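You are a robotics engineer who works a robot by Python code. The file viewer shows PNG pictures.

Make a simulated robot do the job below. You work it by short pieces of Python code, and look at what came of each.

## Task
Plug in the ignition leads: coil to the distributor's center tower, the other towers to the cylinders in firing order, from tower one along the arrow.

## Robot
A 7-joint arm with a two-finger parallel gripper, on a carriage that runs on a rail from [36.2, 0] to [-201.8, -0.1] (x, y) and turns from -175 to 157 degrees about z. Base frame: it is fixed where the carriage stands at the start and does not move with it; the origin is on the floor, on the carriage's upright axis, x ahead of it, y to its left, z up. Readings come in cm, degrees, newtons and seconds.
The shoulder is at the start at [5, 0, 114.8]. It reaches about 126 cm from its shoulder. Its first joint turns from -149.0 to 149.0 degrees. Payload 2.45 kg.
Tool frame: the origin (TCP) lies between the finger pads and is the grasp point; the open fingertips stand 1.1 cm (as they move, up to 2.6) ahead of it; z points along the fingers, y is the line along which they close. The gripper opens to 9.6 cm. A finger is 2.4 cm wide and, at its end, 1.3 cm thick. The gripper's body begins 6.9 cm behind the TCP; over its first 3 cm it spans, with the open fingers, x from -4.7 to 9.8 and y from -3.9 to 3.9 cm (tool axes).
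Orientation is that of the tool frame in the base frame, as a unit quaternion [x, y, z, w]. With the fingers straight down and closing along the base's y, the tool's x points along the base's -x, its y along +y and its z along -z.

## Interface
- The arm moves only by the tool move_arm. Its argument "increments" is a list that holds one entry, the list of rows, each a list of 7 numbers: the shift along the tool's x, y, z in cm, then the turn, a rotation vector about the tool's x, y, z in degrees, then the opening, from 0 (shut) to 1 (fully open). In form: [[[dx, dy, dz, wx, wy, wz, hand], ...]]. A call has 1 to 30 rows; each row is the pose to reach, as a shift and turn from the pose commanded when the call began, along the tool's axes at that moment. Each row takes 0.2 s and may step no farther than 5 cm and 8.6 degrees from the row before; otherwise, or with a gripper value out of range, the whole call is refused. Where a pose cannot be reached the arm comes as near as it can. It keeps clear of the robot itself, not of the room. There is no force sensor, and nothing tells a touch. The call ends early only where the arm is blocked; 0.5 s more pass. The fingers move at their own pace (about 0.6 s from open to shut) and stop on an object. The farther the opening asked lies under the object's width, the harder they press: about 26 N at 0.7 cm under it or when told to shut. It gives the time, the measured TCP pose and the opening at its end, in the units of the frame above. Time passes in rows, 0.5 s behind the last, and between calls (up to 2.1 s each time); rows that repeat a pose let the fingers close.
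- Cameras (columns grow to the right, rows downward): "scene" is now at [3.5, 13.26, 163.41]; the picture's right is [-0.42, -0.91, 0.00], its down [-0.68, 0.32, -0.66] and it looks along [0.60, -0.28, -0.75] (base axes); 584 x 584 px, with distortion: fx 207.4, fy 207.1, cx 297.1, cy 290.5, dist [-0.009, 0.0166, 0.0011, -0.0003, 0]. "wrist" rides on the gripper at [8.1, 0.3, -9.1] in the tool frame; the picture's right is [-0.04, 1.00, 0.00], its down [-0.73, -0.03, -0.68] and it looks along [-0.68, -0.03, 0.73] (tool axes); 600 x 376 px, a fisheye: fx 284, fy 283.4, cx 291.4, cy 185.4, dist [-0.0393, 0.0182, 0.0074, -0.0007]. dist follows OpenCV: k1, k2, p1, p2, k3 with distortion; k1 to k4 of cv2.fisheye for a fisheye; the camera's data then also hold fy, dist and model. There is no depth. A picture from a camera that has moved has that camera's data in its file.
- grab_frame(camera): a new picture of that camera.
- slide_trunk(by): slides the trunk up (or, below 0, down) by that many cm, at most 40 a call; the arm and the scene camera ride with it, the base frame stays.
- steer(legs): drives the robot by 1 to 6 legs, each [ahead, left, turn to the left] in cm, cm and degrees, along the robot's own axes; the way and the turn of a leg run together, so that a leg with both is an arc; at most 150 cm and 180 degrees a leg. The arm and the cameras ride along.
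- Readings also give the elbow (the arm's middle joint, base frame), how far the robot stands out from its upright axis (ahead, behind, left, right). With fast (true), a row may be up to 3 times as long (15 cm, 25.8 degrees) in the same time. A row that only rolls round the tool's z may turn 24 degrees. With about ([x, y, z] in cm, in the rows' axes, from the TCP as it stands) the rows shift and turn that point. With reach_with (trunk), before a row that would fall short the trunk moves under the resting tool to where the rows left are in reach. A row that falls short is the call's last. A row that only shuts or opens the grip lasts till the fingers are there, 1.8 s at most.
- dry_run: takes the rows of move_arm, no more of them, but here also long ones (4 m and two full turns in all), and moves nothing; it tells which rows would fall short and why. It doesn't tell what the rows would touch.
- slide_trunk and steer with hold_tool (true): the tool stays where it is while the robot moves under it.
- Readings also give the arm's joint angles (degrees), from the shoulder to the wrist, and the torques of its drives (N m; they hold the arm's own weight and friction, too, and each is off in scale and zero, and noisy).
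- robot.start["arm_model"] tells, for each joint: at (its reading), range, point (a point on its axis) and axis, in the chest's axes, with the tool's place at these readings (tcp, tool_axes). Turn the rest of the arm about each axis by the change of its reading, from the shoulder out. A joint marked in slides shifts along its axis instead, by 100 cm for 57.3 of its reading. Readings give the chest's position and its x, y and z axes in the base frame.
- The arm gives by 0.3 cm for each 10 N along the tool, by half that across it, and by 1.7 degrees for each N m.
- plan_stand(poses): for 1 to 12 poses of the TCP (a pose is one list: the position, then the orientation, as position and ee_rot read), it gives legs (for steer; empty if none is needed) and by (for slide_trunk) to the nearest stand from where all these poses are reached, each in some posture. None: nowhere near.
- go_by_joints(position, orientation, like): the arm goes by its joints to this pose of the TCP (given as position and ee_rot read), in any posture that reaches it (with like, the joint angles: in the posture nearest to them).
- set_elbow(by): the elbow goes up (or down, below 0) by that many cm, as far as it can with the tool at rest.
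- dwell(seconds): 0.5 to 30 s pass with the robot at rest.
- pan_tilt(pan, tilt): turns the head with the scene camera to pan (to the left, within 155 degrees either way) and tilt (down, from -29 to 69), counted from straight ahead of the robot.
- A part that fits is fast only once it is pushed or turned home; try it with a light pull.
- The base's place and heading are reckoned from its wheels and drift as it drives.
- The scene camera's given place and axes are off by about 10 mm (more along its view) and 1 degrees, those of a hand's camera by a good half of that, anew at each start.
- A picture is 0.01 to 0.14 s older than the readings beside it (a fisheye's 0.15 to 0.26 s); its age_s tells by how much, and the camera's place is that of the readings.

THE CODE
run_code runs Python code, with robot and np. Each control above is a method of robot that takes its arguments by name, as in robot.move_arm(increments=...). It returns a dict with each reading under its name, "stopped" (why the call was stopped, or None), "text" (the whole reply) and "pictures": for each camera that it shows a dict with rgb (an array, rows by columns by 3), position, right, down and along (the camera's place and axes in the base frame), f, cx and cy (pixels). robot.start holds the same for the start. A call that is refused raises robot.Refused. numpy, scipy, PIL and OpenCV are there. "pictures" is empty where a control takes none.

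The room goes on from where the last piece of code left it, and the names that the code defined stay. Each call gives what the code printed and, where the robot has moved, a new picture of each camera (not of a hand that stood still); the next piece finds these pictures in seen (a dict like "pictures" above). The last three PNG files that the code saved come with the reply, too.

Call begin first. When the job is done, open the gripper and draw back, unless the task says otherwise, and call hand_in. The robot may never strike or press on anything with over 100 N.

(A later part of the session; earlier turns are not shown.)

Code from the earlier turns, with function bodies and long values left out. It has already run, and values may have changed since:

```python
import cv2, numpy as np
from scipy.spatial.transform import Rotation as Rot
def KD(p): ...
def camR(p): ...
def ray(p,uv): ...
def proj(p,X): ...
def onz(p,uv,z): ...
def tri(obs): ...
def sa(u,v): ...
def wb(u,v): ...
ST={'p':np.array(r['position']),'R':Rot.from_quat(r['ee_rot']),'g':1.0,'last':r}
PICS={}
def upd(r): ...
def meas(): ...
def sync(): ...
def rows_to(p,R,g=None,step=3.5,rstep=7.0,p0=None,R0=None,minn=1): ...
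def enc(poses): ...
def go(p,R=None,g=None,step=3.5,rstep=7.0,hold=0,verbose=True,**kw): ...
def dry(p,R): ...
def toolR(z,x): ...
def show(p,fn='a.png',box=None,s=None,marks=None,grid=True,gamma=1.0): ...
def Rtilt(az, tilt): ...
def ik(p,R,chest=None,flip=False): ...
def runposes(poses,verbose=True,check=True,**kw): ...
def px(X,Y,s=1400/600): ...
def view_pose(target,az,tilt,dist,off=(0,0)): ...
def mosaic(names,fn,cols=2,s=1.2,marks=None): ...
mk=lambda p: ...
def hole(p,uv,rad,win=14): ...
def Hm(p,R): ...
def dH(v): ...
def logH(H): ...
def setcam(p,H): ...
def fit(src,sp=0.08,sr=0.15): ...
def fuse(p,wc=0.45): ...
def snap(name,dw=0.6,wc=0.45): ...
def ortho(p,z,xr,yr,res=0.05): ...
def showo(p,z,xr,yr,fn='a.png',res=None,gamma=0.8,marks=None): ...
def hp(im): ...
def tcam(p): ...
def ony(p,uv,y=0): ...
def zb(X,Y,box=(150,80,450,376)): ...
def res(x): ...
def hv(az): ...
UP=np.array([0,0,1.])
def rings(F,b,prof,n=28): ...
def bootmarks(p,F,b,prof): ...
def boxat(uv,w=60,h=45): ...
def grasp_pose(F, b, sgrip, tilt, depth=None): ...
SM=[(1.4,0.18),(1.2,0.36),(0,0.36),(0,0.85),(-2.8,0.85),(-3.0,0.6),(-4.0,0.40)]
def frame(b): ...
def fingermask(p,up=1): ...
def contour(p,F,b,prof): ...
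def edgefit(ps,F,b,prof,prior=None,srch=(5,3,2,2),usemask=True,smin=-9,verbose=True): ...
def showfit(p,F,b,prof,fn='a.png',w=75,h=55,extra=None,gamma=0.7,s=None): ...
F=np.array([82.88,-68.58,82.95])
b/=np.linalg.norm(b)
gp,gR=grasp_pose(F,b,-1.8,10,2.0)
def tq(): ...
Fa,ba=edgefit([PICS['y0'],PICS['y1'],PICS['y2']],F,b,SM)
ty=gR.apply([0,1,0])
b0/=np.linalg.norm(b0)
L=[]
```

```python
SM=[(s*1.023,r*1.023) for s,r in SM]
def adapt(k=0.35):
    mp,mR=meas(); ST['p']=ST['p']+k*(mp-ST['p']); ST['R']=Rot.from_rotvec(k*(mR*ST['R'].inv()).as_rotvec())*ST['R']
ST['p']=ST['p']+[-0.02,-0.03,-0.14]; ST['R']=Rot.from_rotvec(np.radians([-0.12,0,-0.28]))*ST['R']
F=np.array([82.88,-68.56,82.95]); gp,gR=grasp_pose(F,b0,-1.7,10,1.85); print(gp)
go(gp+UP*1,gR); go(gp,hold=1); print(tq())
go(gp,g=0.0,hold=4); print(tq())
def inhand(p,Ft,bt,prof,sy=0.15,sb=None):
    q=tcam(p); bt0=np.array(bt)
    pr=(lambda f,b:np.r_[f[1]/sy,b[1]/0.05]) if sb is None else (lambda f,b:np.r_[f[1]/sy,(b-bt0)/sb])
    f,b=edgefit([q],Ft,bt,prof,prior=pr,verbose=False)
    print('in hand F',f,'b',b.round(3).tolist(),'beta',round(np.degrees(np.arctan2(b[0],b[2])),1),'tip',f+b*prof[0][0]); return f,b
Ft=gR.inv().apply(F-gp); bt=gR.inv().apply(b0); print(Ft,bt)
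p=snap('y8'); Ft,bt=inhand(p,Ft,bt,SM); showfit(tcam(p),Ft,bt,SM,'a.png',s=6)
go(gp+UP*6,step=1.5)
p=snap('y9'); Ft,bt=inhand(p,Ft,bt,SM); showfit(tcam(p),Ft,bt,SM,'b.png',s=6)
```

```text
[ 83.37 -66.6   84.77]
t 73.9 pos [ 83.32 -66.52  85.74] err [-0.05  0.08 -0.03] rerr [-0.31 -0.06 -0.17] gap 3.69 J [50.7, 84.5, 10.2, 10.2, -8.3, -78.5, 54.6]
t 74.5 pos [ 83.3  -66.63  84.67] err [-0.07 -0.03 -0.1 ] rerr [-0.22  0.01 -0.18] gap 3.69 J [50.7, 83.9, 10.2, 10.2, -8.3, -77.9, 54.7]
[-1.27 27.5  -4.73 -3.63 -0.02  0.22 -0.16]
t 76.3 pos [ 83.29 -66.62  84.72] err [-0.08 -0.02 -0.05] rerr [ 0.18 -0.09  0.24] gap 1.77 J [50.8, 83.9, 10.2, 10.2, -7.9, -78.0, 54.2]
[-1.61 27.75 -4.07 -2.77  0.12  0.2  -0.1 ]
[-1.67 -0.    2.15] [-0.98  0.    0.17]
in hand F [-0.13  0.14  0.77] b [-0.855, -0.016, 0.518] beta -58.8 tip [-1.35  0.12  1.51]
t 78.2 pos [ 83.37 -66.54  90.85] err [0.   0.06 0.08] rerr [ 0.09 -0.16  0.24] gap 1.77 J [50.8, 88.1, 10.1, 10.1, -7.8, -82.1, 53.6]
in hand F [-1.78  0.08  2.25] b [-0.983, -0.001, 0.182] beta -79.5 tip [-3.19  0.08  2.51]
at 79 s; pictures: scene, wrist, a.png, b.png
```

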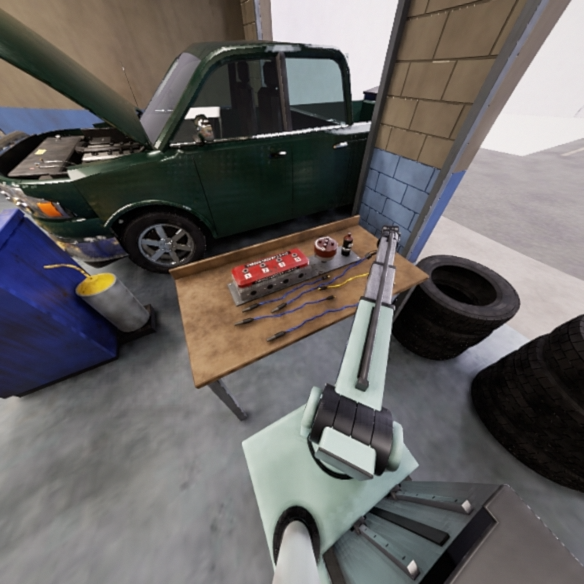

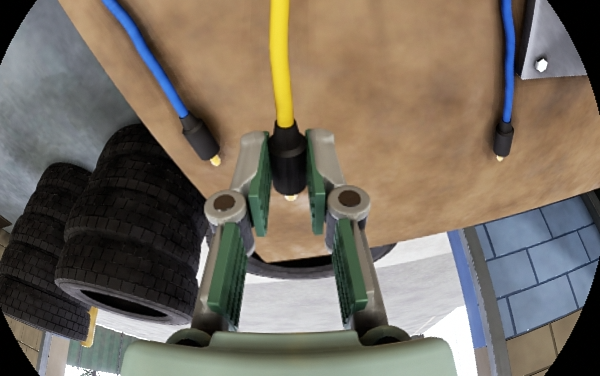

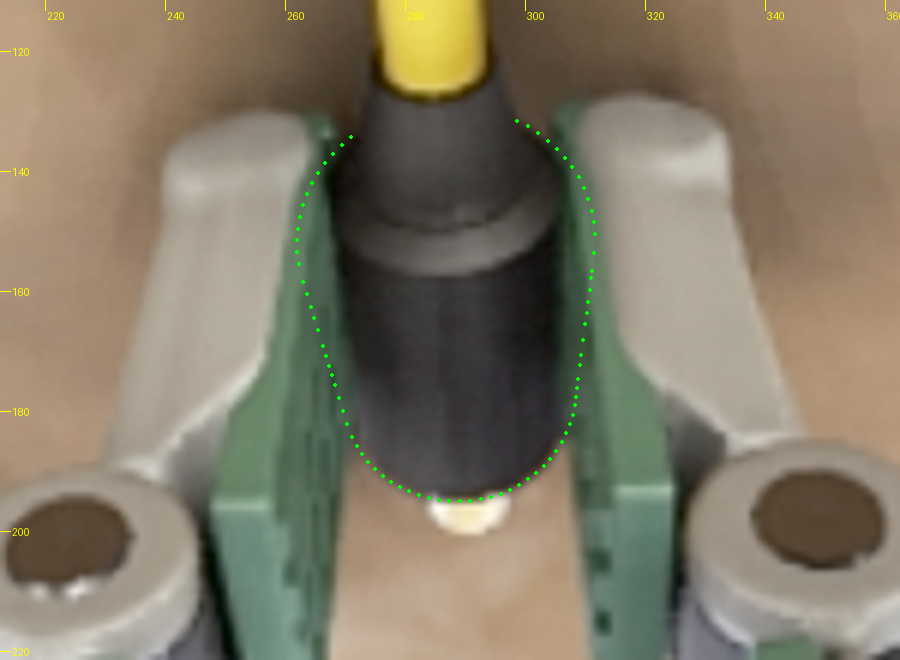

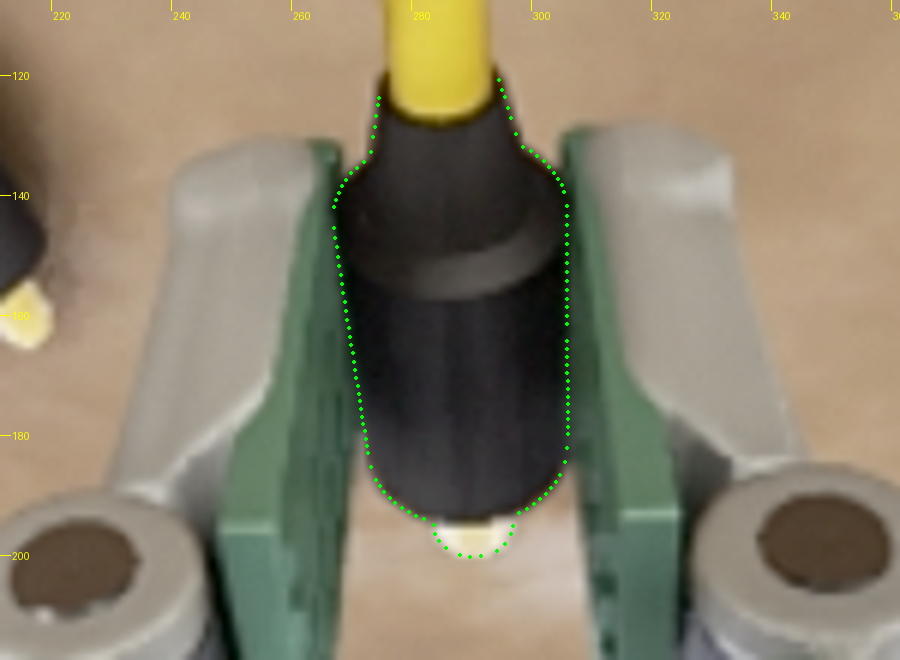

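```python
def inhand(p,Ft,bt,prof,sp=0.25,sb=0.06,srch=(3,2,1.5)):
    q=tcam(p); bt0=np.array(bt); F0=np.array(Ft)
    pr=lambda f,b:np.r_[(f-F0)/sp,(b-bt0)/sb]
    f,b=edgefit([q],Ft,bt,prof,prior=pr,verbose=False,srch=srch)
    print('in hand F',f,'b',b.round(3).tolist(),'beta',round(np.degrees(np.arctan2(b[0],b[2])),1),'tip',f+b*prof[0][0]); return f,b
def Rins(az,bt):
    R=Rtilt(az,-np.degrees(np.arctan2(bt[0],bt[2]))); w=R.apply(bt); ax=np.cross(w,-UP)
    return Rot.from_rotvec(ax)*R
def scene_show(fn='c.png',box=(220,190,440,350)):
    p=robot.grab_frame(camera='scene')['pictures']['scene']; show(p,fn,box=box,s=5,gamma=0.8); return p
Ft=np.array([-1.73,0.08,2.2]); bt=np.array([-0.983,0,0.18])
go([85,-64,100],Rtilt(70,15),step=2.5,rstep=5)
go([90,-66,108],Rins(35,bt),step=2.5,rstep=5)
p=snap('y10',1.5); f_,b_=inhand(p,Ft,bt,SM); showfit(tcam(p),f_,b_,SM,'a.png',s=6); scene_show()
```

```text
t 80.7 pos [ 85.03 -63.97 100.03] err [0.03 0.03 0.03] rerr [0.26 0.01 0.22] gap 1.77 J [54.1, 94.1, 11.4, 11.4, 12.9, -102.6, 57.4]
t 84.4 pos [ 89.82 -66.   108.02] err [-0.18  0.    0.02] rerr [ 0.16 -0.12 -0.06] gap 1.77 J [63.1, 88.1, 11.9, 11.9, 79.4, -97.8, 86.7]
in hand F [-1.78  0.09  2.29] b [-0.983, -0.0, 0.186] beta -79.3 tip [-3.19  0.09  2.56]
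at 87 s; pictures: scene, wrist, a.png, c.png
```

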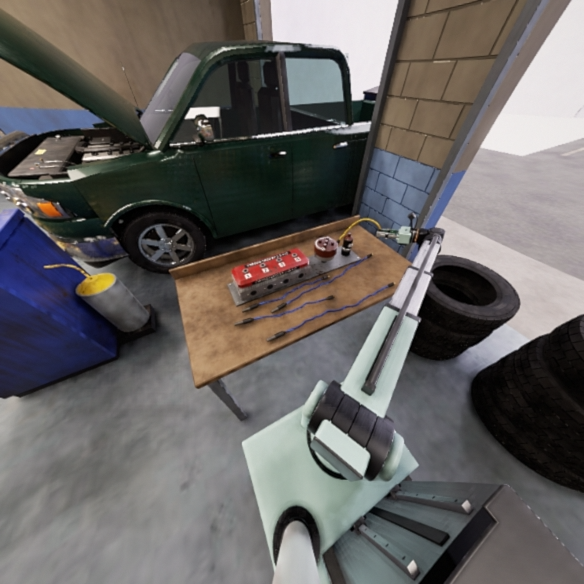

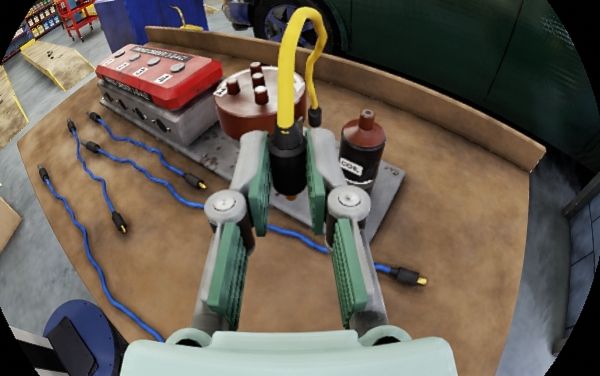

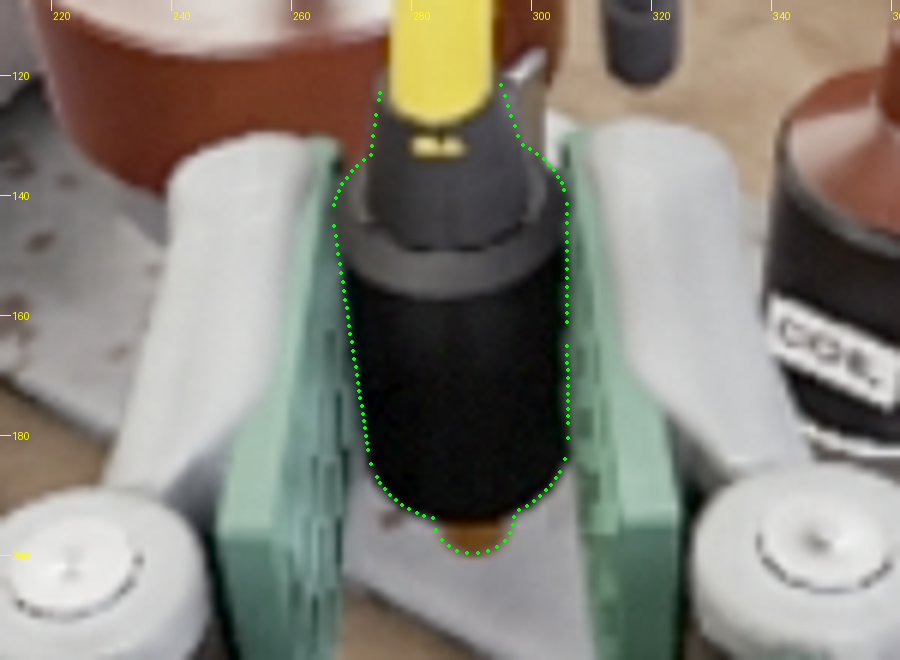

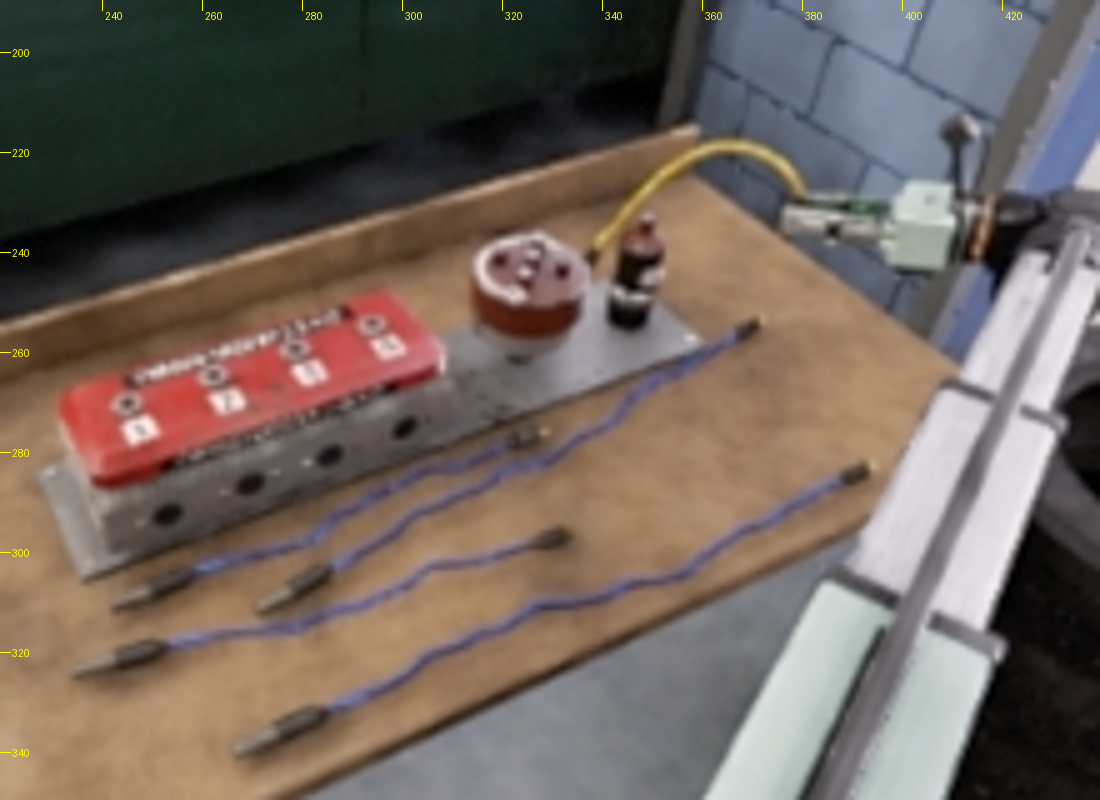

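```python
go([86,-68,114],step=2)
R0=Rins(40,bt)
Rl=Rot.from_rotvec(hv(40)*np.radians(-35))*R0; print(Rl.apply(-bt),ik([86,-68,114],Rl))
go([86,-68,114],Rl,rstep=4); p=snap('y11',2); show(p,'a.png',s=1.5); scene_show('b.png')
go([86,-68,114],R0,rstep=3); p=snap('y12',2); scene_show('c.png')
```

```text
t 88.8 pos [ 85.94 -68.09 114.02] err [-0.06 -0.09  0.02] rerr [ 0.16 -0.12 -0.06] gap 1.77 J [66.1, 92.0, 12.0, 12.0, 80.0, -101.4, 90.1]
[-0.37  0.44  0.82] (array([  66.2,   91.7,   11.9,   11.9,   81.7, -100.3,   54.7]), True)
t 91.2 pos [ 85.97 -68.11 114.18] err [-0.03 -0.11  0.18] rerr [0.2  0.05 0.16] gap 1.77 J [66.1, 91.6, 11.9, 11.9, 81.7, -100.5, 54.7]
t 97.6 pos [ 85.99 -68.12 114.15] err [-0.01 -0.12  0.15] rerr [ 0.02 -0.36 -0.05] gap 1.77 J [65.7, 91.9, 12.5, 12.5, 80.0, -105.9, 88.9]
at 100 s; pictures: scene, wrist, a.png, b.png, c.png
```

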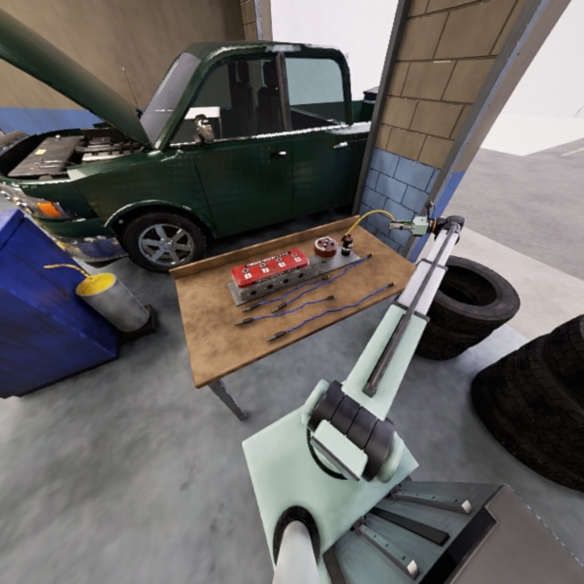

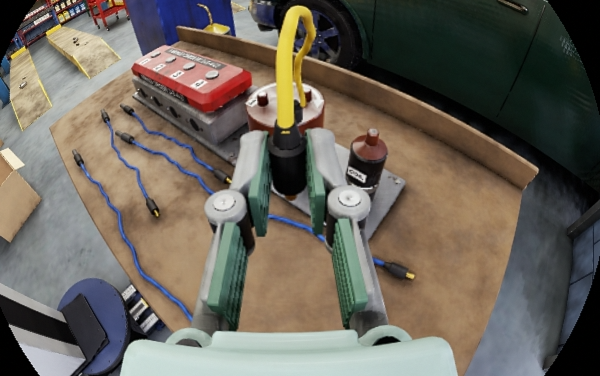

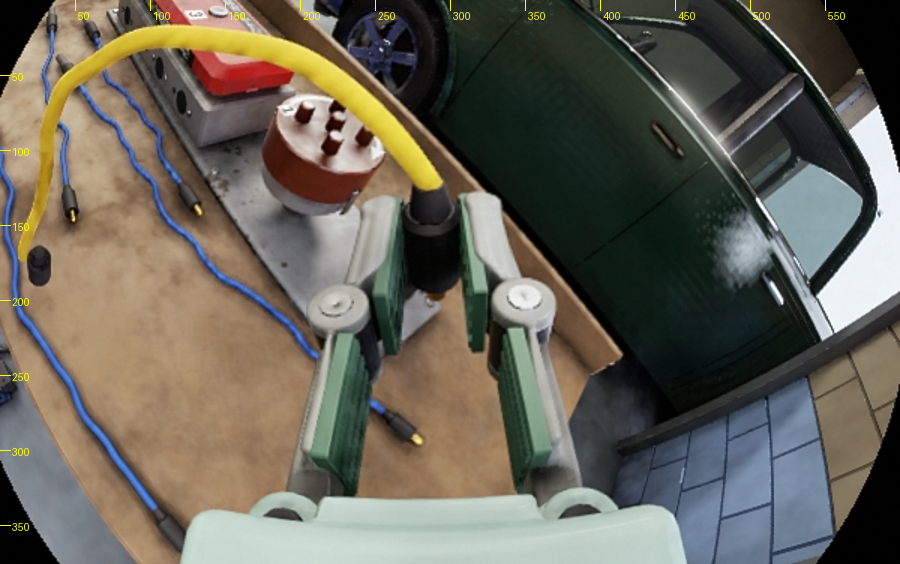

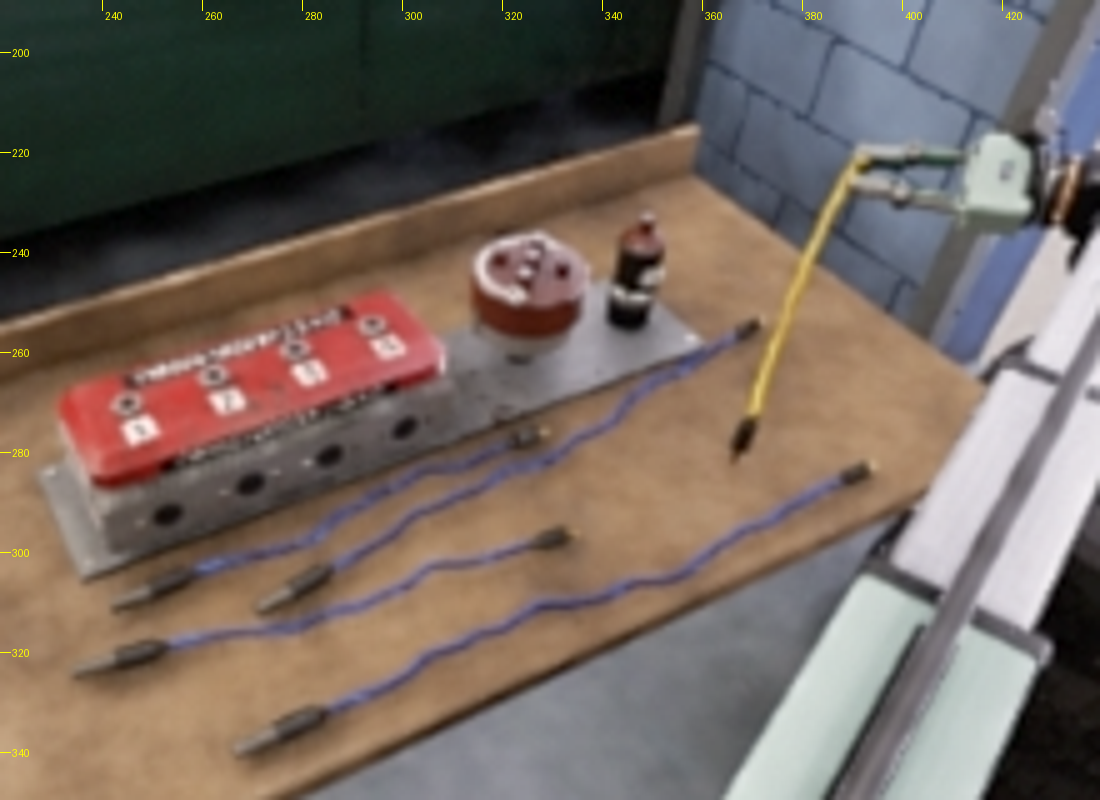

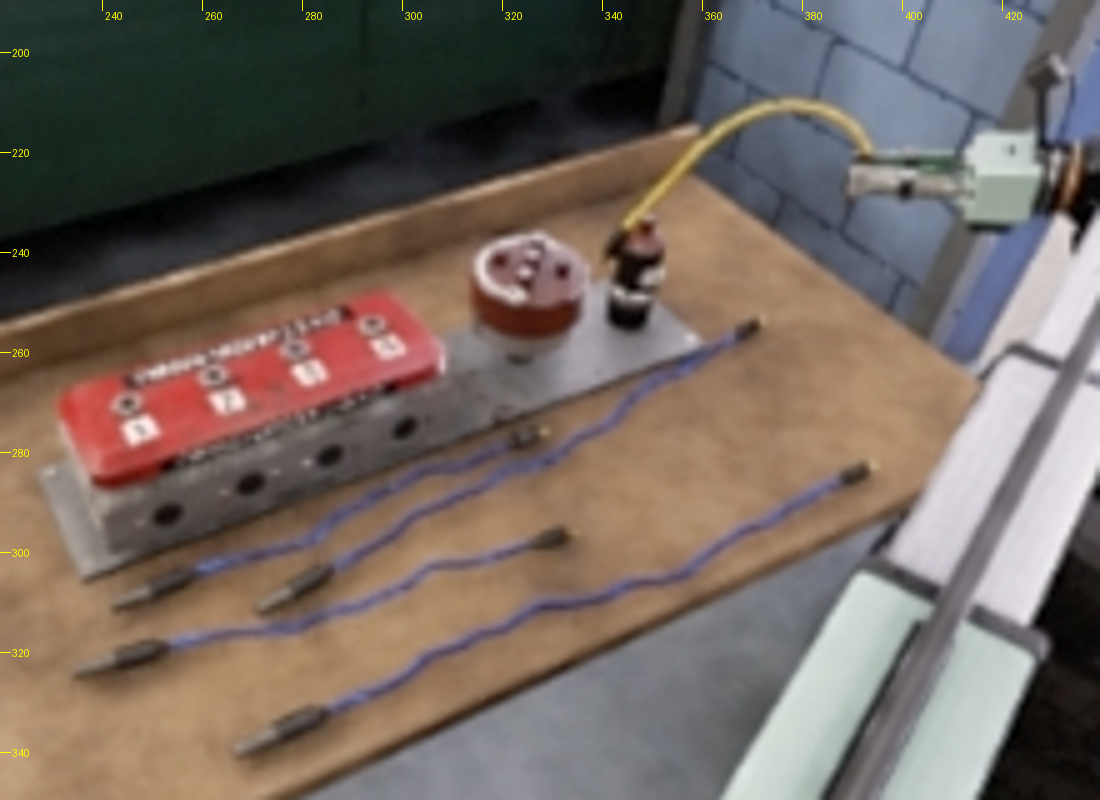

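```python
Rl=Rot.from_rotvec(hv(40)*np.radians(-25))*R0
go([86,-68,114],Rl,rstep=4); upd(robot.dwell(seconds=20)); p=snap('y13'); 
for i,a in enumerate([-12,-6,0]):
    go([86,-68,114],Rot.from_rotvec(hv(40)*np.radians(a))*R0,rstep=1.5,verbose=False); snap(f'y14_{i}',3)
mosaic(['y13','y14_0','y14_1','y14_2'],'a.png',s=1.1)
```

```text
t 103.2 pos [ 85.97 -68.08 114.18] err [-0.03 -0.08  0.18] rerr [ 0.28 -0.04  0.18] gap 1.77 J [66.0, 91.7, 12.0, 12.0, 81.0, -102.0, 64.7]
at 139 s; pictures: scene, wrist, a.png
```

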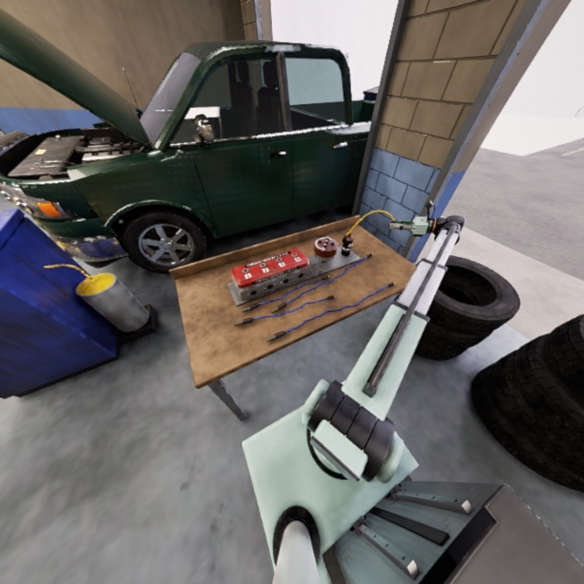

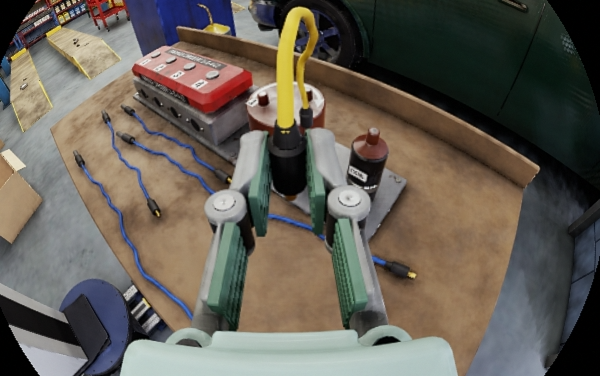

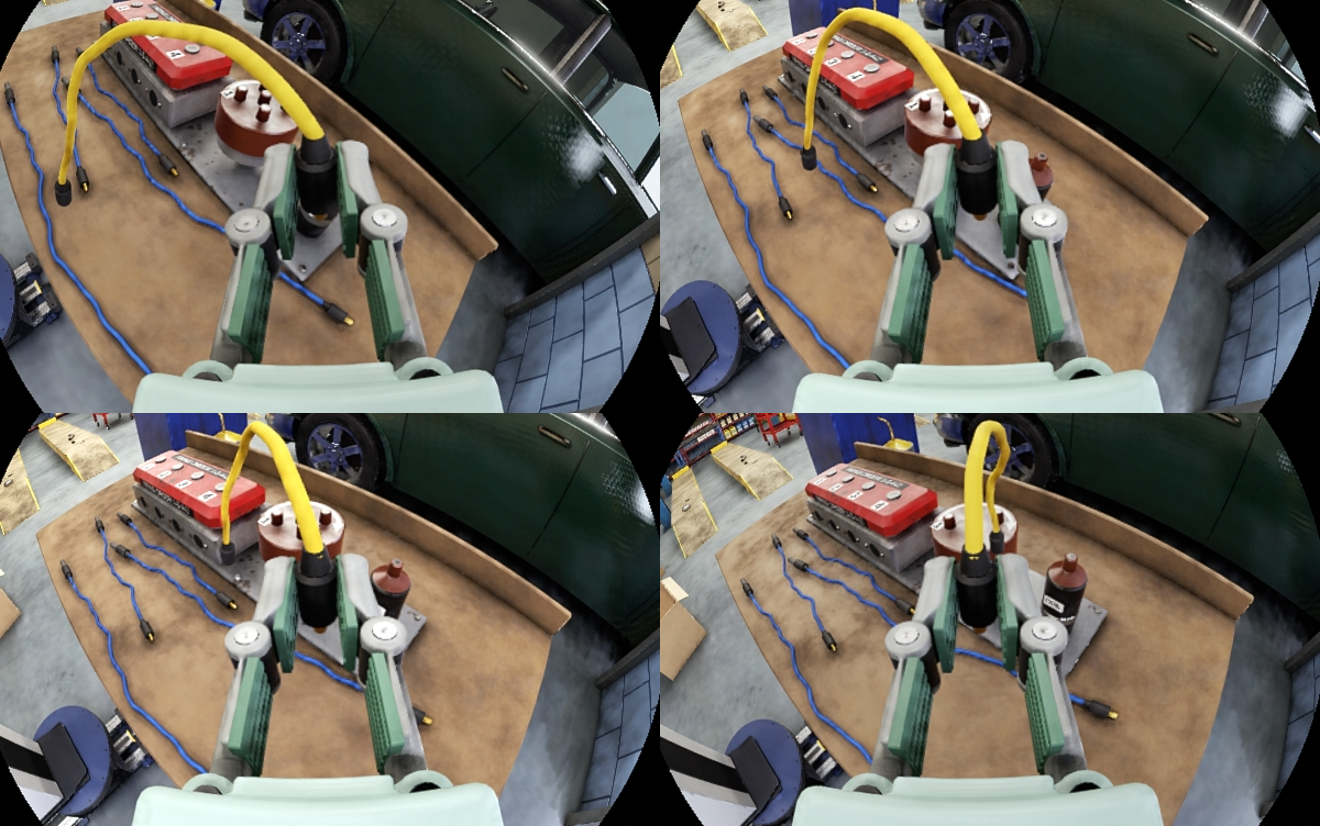

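```python
p=PICS['e0']; print(onz(p,px(1245,250),82),onz(p,px(1190,620),82),onz(p,px(1130,765),82))
S=seen['scene']; p=PICS['y14_2']
go([84,-68,112],Rtilt(75,30),rstep=4)
go([84,-68,104],Rtilt(88,0),rstep=4,step=2)
snap('t',1); scene_show('a.png')
```

```text
[105.44 -94.71  82.  ] [ 82.2  -95.61  82.  ] [ 71.37 -95.22  82.  ]
Traceback (most recent call last):
  File "code28", line 4, in <module>
    go([84,-68,112],Rtilt(75,30),rstep=4)
    ~~^^^^^^^^^^^^^^^^^^^^^^^^^^^^^^^^^^^
  File "code4", line 34, in go
    return runposes(ps,verbose,**kw)
  File "code8", line 9, in runposes
    if not ok: raise RuntimeError(f'unreachable {p} {J}')
               ^^^^^^^^^^^^^^^^^^^^^^^^^^^^^^^^^^^^^^^^^^
RuntimeError: unreachable [ 85.12 -68.   113.12] [  63.6   96.2   13.4   13.4   57.4 -115.6   76.4]
at 139 s; pictures: none, as the robot has not moved
```

```python
go([80,-68,114],Rtilt(45,45),rstep=4)
go([84,-66,113],Rtilt(80,-5),rstep=4)
snap('t',1); scene_show('a.png')
```

```text
t 141.4 pos [ 80.02 -68.09 114.  ] err [ 0.02 -0.09  0.  ] rerr [ 0.32 -0.17 -0.11] gap 1.77 J [65.3, 99.5, 12.0, 12.0, 45.5, -111.1, 82.4]
t 145.3 pos [ 83.92 -66.02 113.03] err [-0.08 -0.02  0.03] rerr [ 0.2  -0.04  0.26] gap 1.77 J [51.3, 103.6, 11.0, 11.0, -3.8, -100.3, 47.6]
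at 146 s; pictures: scene, wrist, a.png
```

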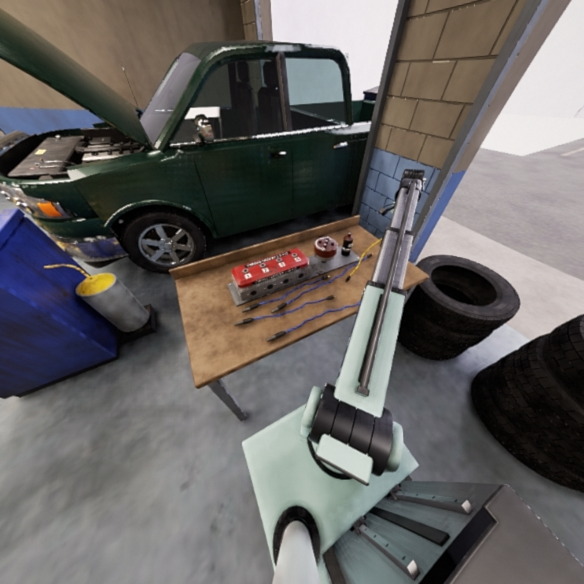

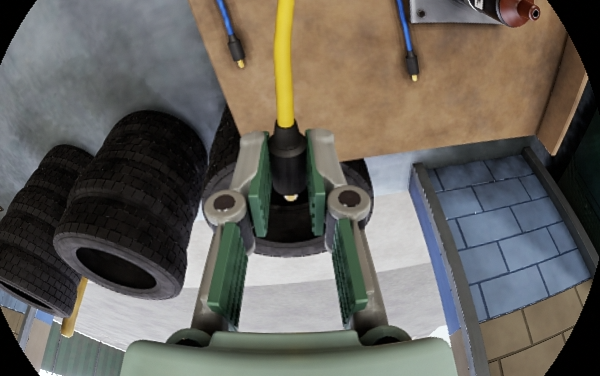

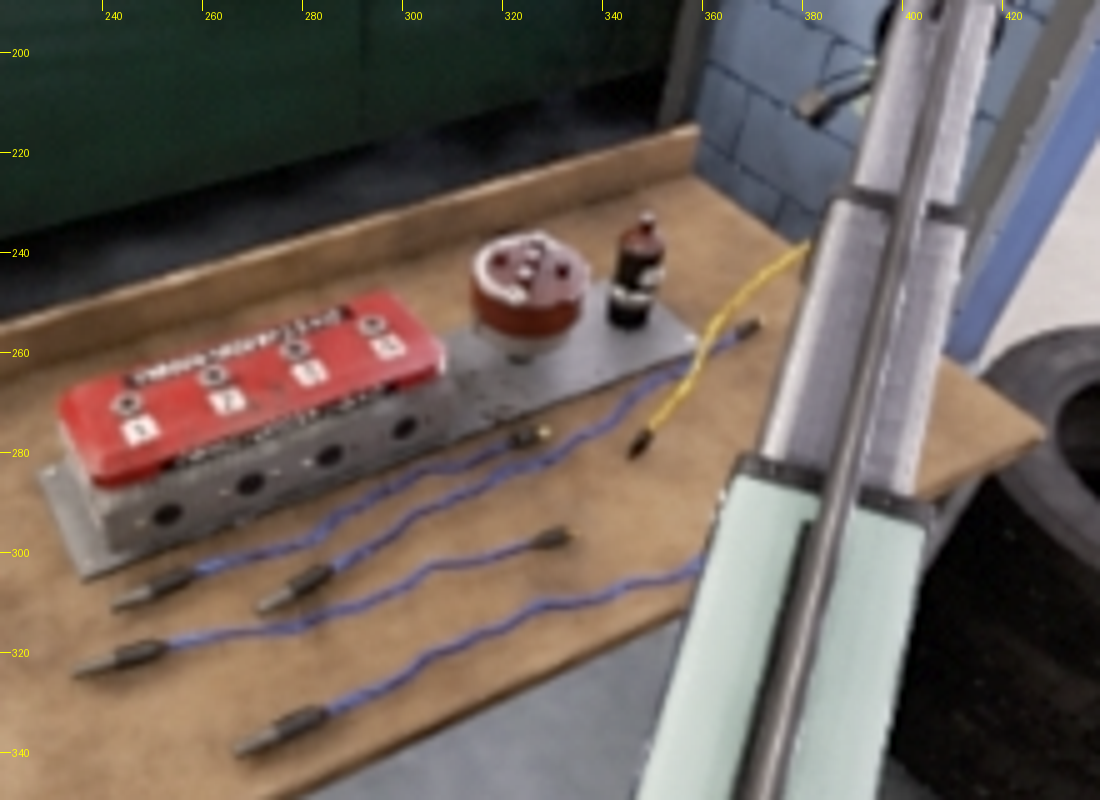

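```python
Rp=Rtilt(88,-10)
go([85,-70,103],Rp,step=2)
go([85,-78,93],Rp,step=2)
go([85,-80,86],Rp,step=2); go([85,-80,84.85],step=0.6); print(tq())
go(ST['p'],g=0.4,hold=3); go([85,-80,100])
snap('t',0.5); scene_show('a.png')
```

```text
t 148.0 pos [ 84.94 -69.95 103.1 ] err [-0.06  0.05  0.1 ] rerr [ 0.02 -0.08  0.14] gap 1.77 J [51.7, 96.5, 11.1, 11.1, -6.4, -88.8, 39.7]
t 150.2 pos [ 84.9  -77.9   92.99] err [-0.1   0.1  -0.01] rerr [-0.07 -0.15  0.22] gap 1.77 J [54.8, 89.7, 12.8, 12.8, -6.1, -81.7, 37.3]
t 151.5 pos [ 85.06 -79.97  86.04] err [0.06 0.03 0.04] rerr [ 0.02 -0.08  0.14] gap 1.77 J [55.5, 85.4, 13.4, 13.4, -6.1, -77.3, 37.1]
t 152.4 pos [ 84.99 -79.9   85.01] err [-0.01  0.1   0.16] rerr [-0.06 -0.16  0.14] gap 1.77 J [55.5, 84.7, 13.4, 13.4, -6.1, -76.6, 37.2]
[-0.91 32.31 -3.87 -2.42  0.13  0.31 -0.02]
t 153.5 pos [ 85.03 -79.98  84.8 ] err [ 0.03  0.02 -0.05] rerr [-0.06 -0.16  0.14] gap 3.83 J [55.5, 84.6, 13.4, 13.4, -6.1, -76.6, 37.2]
t 155.2 pos [ 84.99 -79.84 100.  ] err [-0.01  0.16  0.  ] rerr [-0.06 -0.16  0.14] gap 3.83 J [55.5, 94.1, 13.3, 13.3, -5.9, -86.0, 36.2]
at 156 s; pictures: scene, wrist, a.png
```

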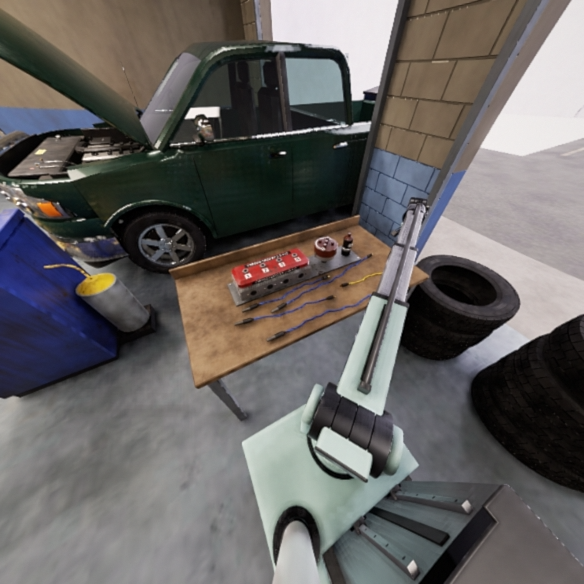

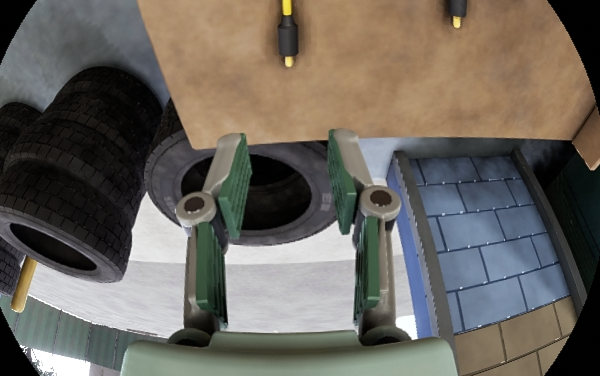

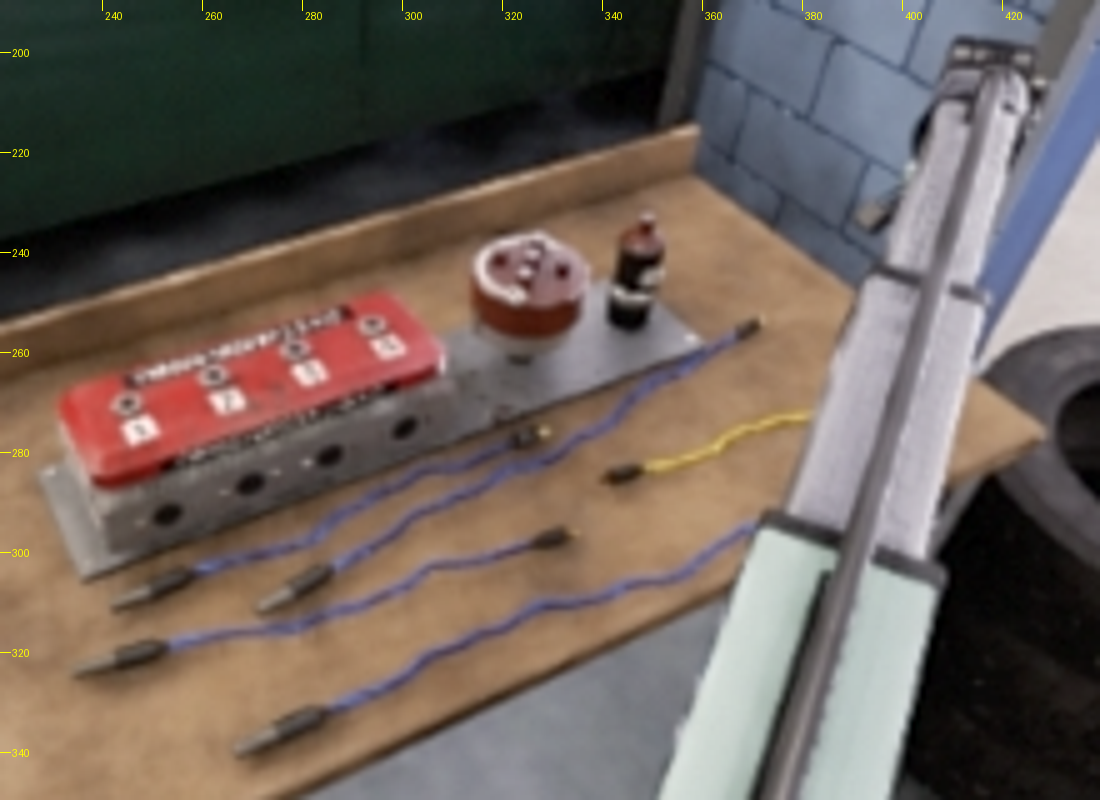

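```python
showo(PICS['d1'],95.2,(98,120),(-58,-14),'a.png',gamma=0.9)
showo(PICS['k2'],96.0,(98,120),(-68,-36),'b.png',gamma=0.9)
for nm,o in [('lab4 corner',[('d1',578,313),('d2',1040,309)]),('lab4 c2',[('d1',641,379),('d2',1088,371)]),('lab1 dist',[('d0',518,340),('d1',971,329)]),('cover fr',[('d1',712,412),('e2',905,62)]),('cover fl',[('d2',378,432),('d3',385,128)])]:
    print(nm,tri([(PICS[n],px(x,y)) for n,x,y in o]))
```

```text
lab4 corner (array([107.08, -25.64,  94.9 ]), [array([0.1, 1.4]), array([-0. , -1.3])])
lab4 c2 (array([104.22, -28.22,  94.97]), [array([0. , 0.2]), array([-0. , -0.2])])
lab1 dist (array([106.06, -42.67,  95.84]), [array([0. , 0.5]), array([-0. , -0.5])])
cover fr (array([102.34, -31.45,  92.45]), [array([2.1, 0.9]), array([-2.8, -1.8])])
cover fl (array([102.38,   5.01,  91.34]), [array([ 1.8, -0.1]), array([-2.4, -0. ])])
at 156 s; pictures: a.png, b.png
```

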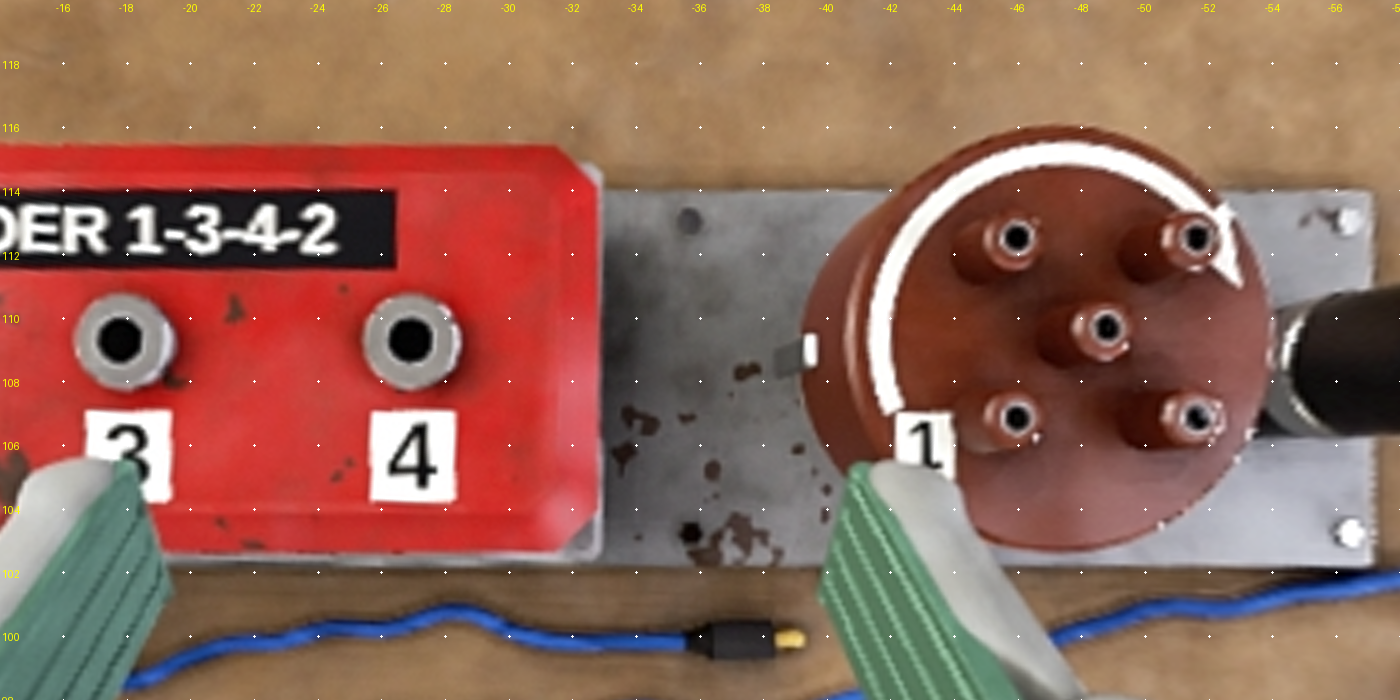

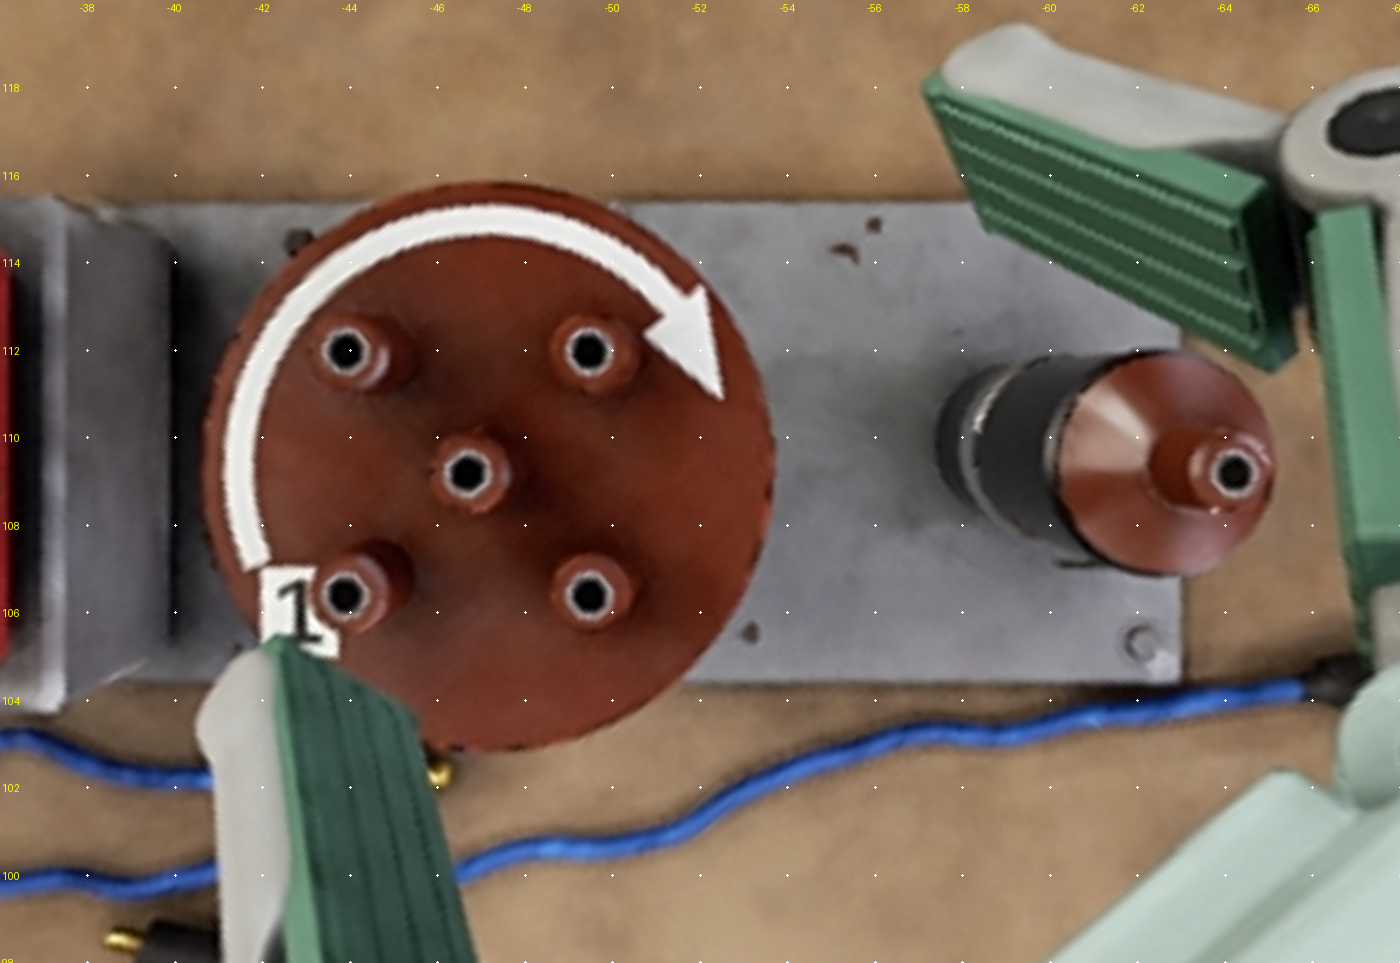

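```python
Rv=Rtilt(90,0)
go([90,-45,102],Rv,g=0.25)
go([93.3,-27,92],Rv,g=0.25)
p=snap('t'); show(p,'a.png',marks=proj(p,[[93.3,y,82.4] for y in (-25,-26,-27,-28,-29)]),s=1.6)
```

```text
t 158.5 pos [ 89.83 -45.15 102.14] err [-0.17 -0.15  0.14] rerr [-0.16  0.    0.16] gap 2.44 J [38.3, 97.0, 7.8, 7.8, 0.0, -97.0, 51.6]
t 160.3 pos [ 93.16 -26.91  92.11] err [-0.14  0.09  0.11] rerr [-0.16 -0.    0.16] gap 2.44 J [24.0, 89.1, 5.7, 5.7, -0.1, -89.1, 65.8]
at 161 s; pictures: scene, wrist, a.png
```

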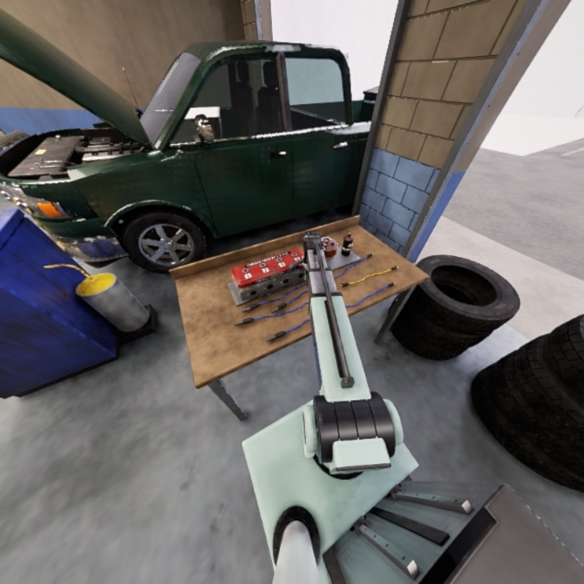

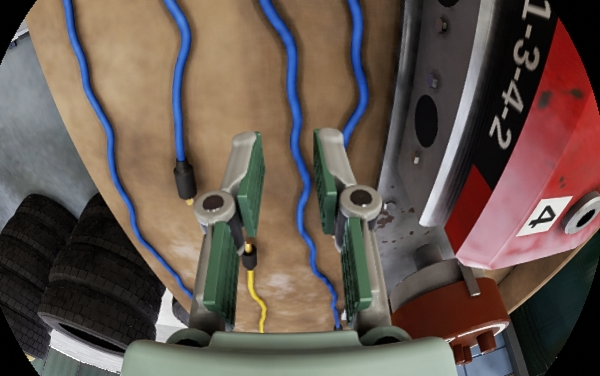

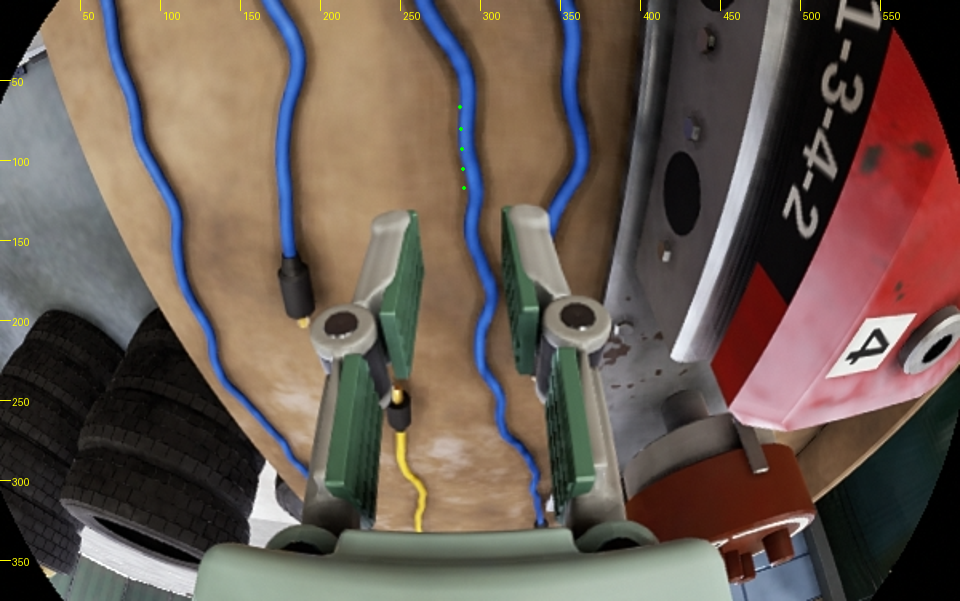

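```python
go([93.6,-27,86],g=0.25); go([93.6,-27,84.72],step=0.7); print(tq())
go([87.0,-27,84.72],step=1.0); go([87.5,-27,84.72],g=0.3); go([87.5,-27,95])
F=np.array([97.43,-41.8,82.95]); b=hv(-88.5)
gp,gR=grasp_pose(F,b,-1.7,10,1.85)
go(gp+UP*12-[2,0,0],gR,g=0.35); go(gp+UP*4,gR)
p=snap('t'); F,b=edgefit([p],F,b,SM,prior=lambda f,b:np.r_[(f[2]-82.95)/0.05,b[2]/0.01]); showfit(p,F,b,SM,s=6)
```

```text
t 161.8 pos [ 93.3  -26.85  86.22] err [-0.3   0.15  0.22] rerr [ 0.   -0.    0.16] gap 2.44 J [23.9, 84.0, 5.9, 5.9, 0.0, -84.0, 65.9]
t 162.7 pos [ 93.47 -26.9   84.93] err [-0.13  0.1   0.21] rerr [ 0.   -0.    0.16] gap 2.44 J [23.9, 82.9, 6.0, 5.9, 0.0, -82.9, 65.9]
[-0.99 22.77 -4.55 -3.66  0.12  0.17 -0.11]
t 164.8 pos [ 86.79 -27.02  84.84] err [-0.21 -0.02  0.12] rerr [-0.08 -0.08  0.16] gap 2.44 J [26.5, 82.2, 4.2, 4.2, 0.1, -82.1, 63.3]
t 165.6 pos [ 87.37 -26.86  84.69] err [-0.13  0.14 -0.03] rerr [-0.08 -0.08  0.16] gap 2.83 J [26.2, 82.2, 4.4, 4.4, 0.0, -82.2, 63.6]
t 166.9 pos [ 87.32 -26.87  95.11] err [-0.18  0.13  0.11] rerr [-0.08 -0.08  0.16] gap 2.83 J [26.2, 91.8, 4.2, 4.2, 0.1, -91.7, 63.6]
t 168.4 pos [ 95.34 -39.67  96.88] err [-0.04  0.11  0.11] rerr [ 0.1  -0.18  0.14] gap 3.34 J [29.9, 92.7, 7.4, 7.4, -8.4, -87.5, 58.4]
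t 169.6 pos [ 97.25 -39.75  88.93] err [-0.13  0.03  0.16] rerr [-0.22 -0.19  0.06] gap 3.34 J [29.2, 86.4, 7.9, 7.9, -8.7, -81.3, 60.2]
fit F [ 97.51 -41.72  82.93] b [0.014, -1.0, -0.003] medres px 0.21 n 103
at 170 s; pictures: scene, wrist, a.png
```

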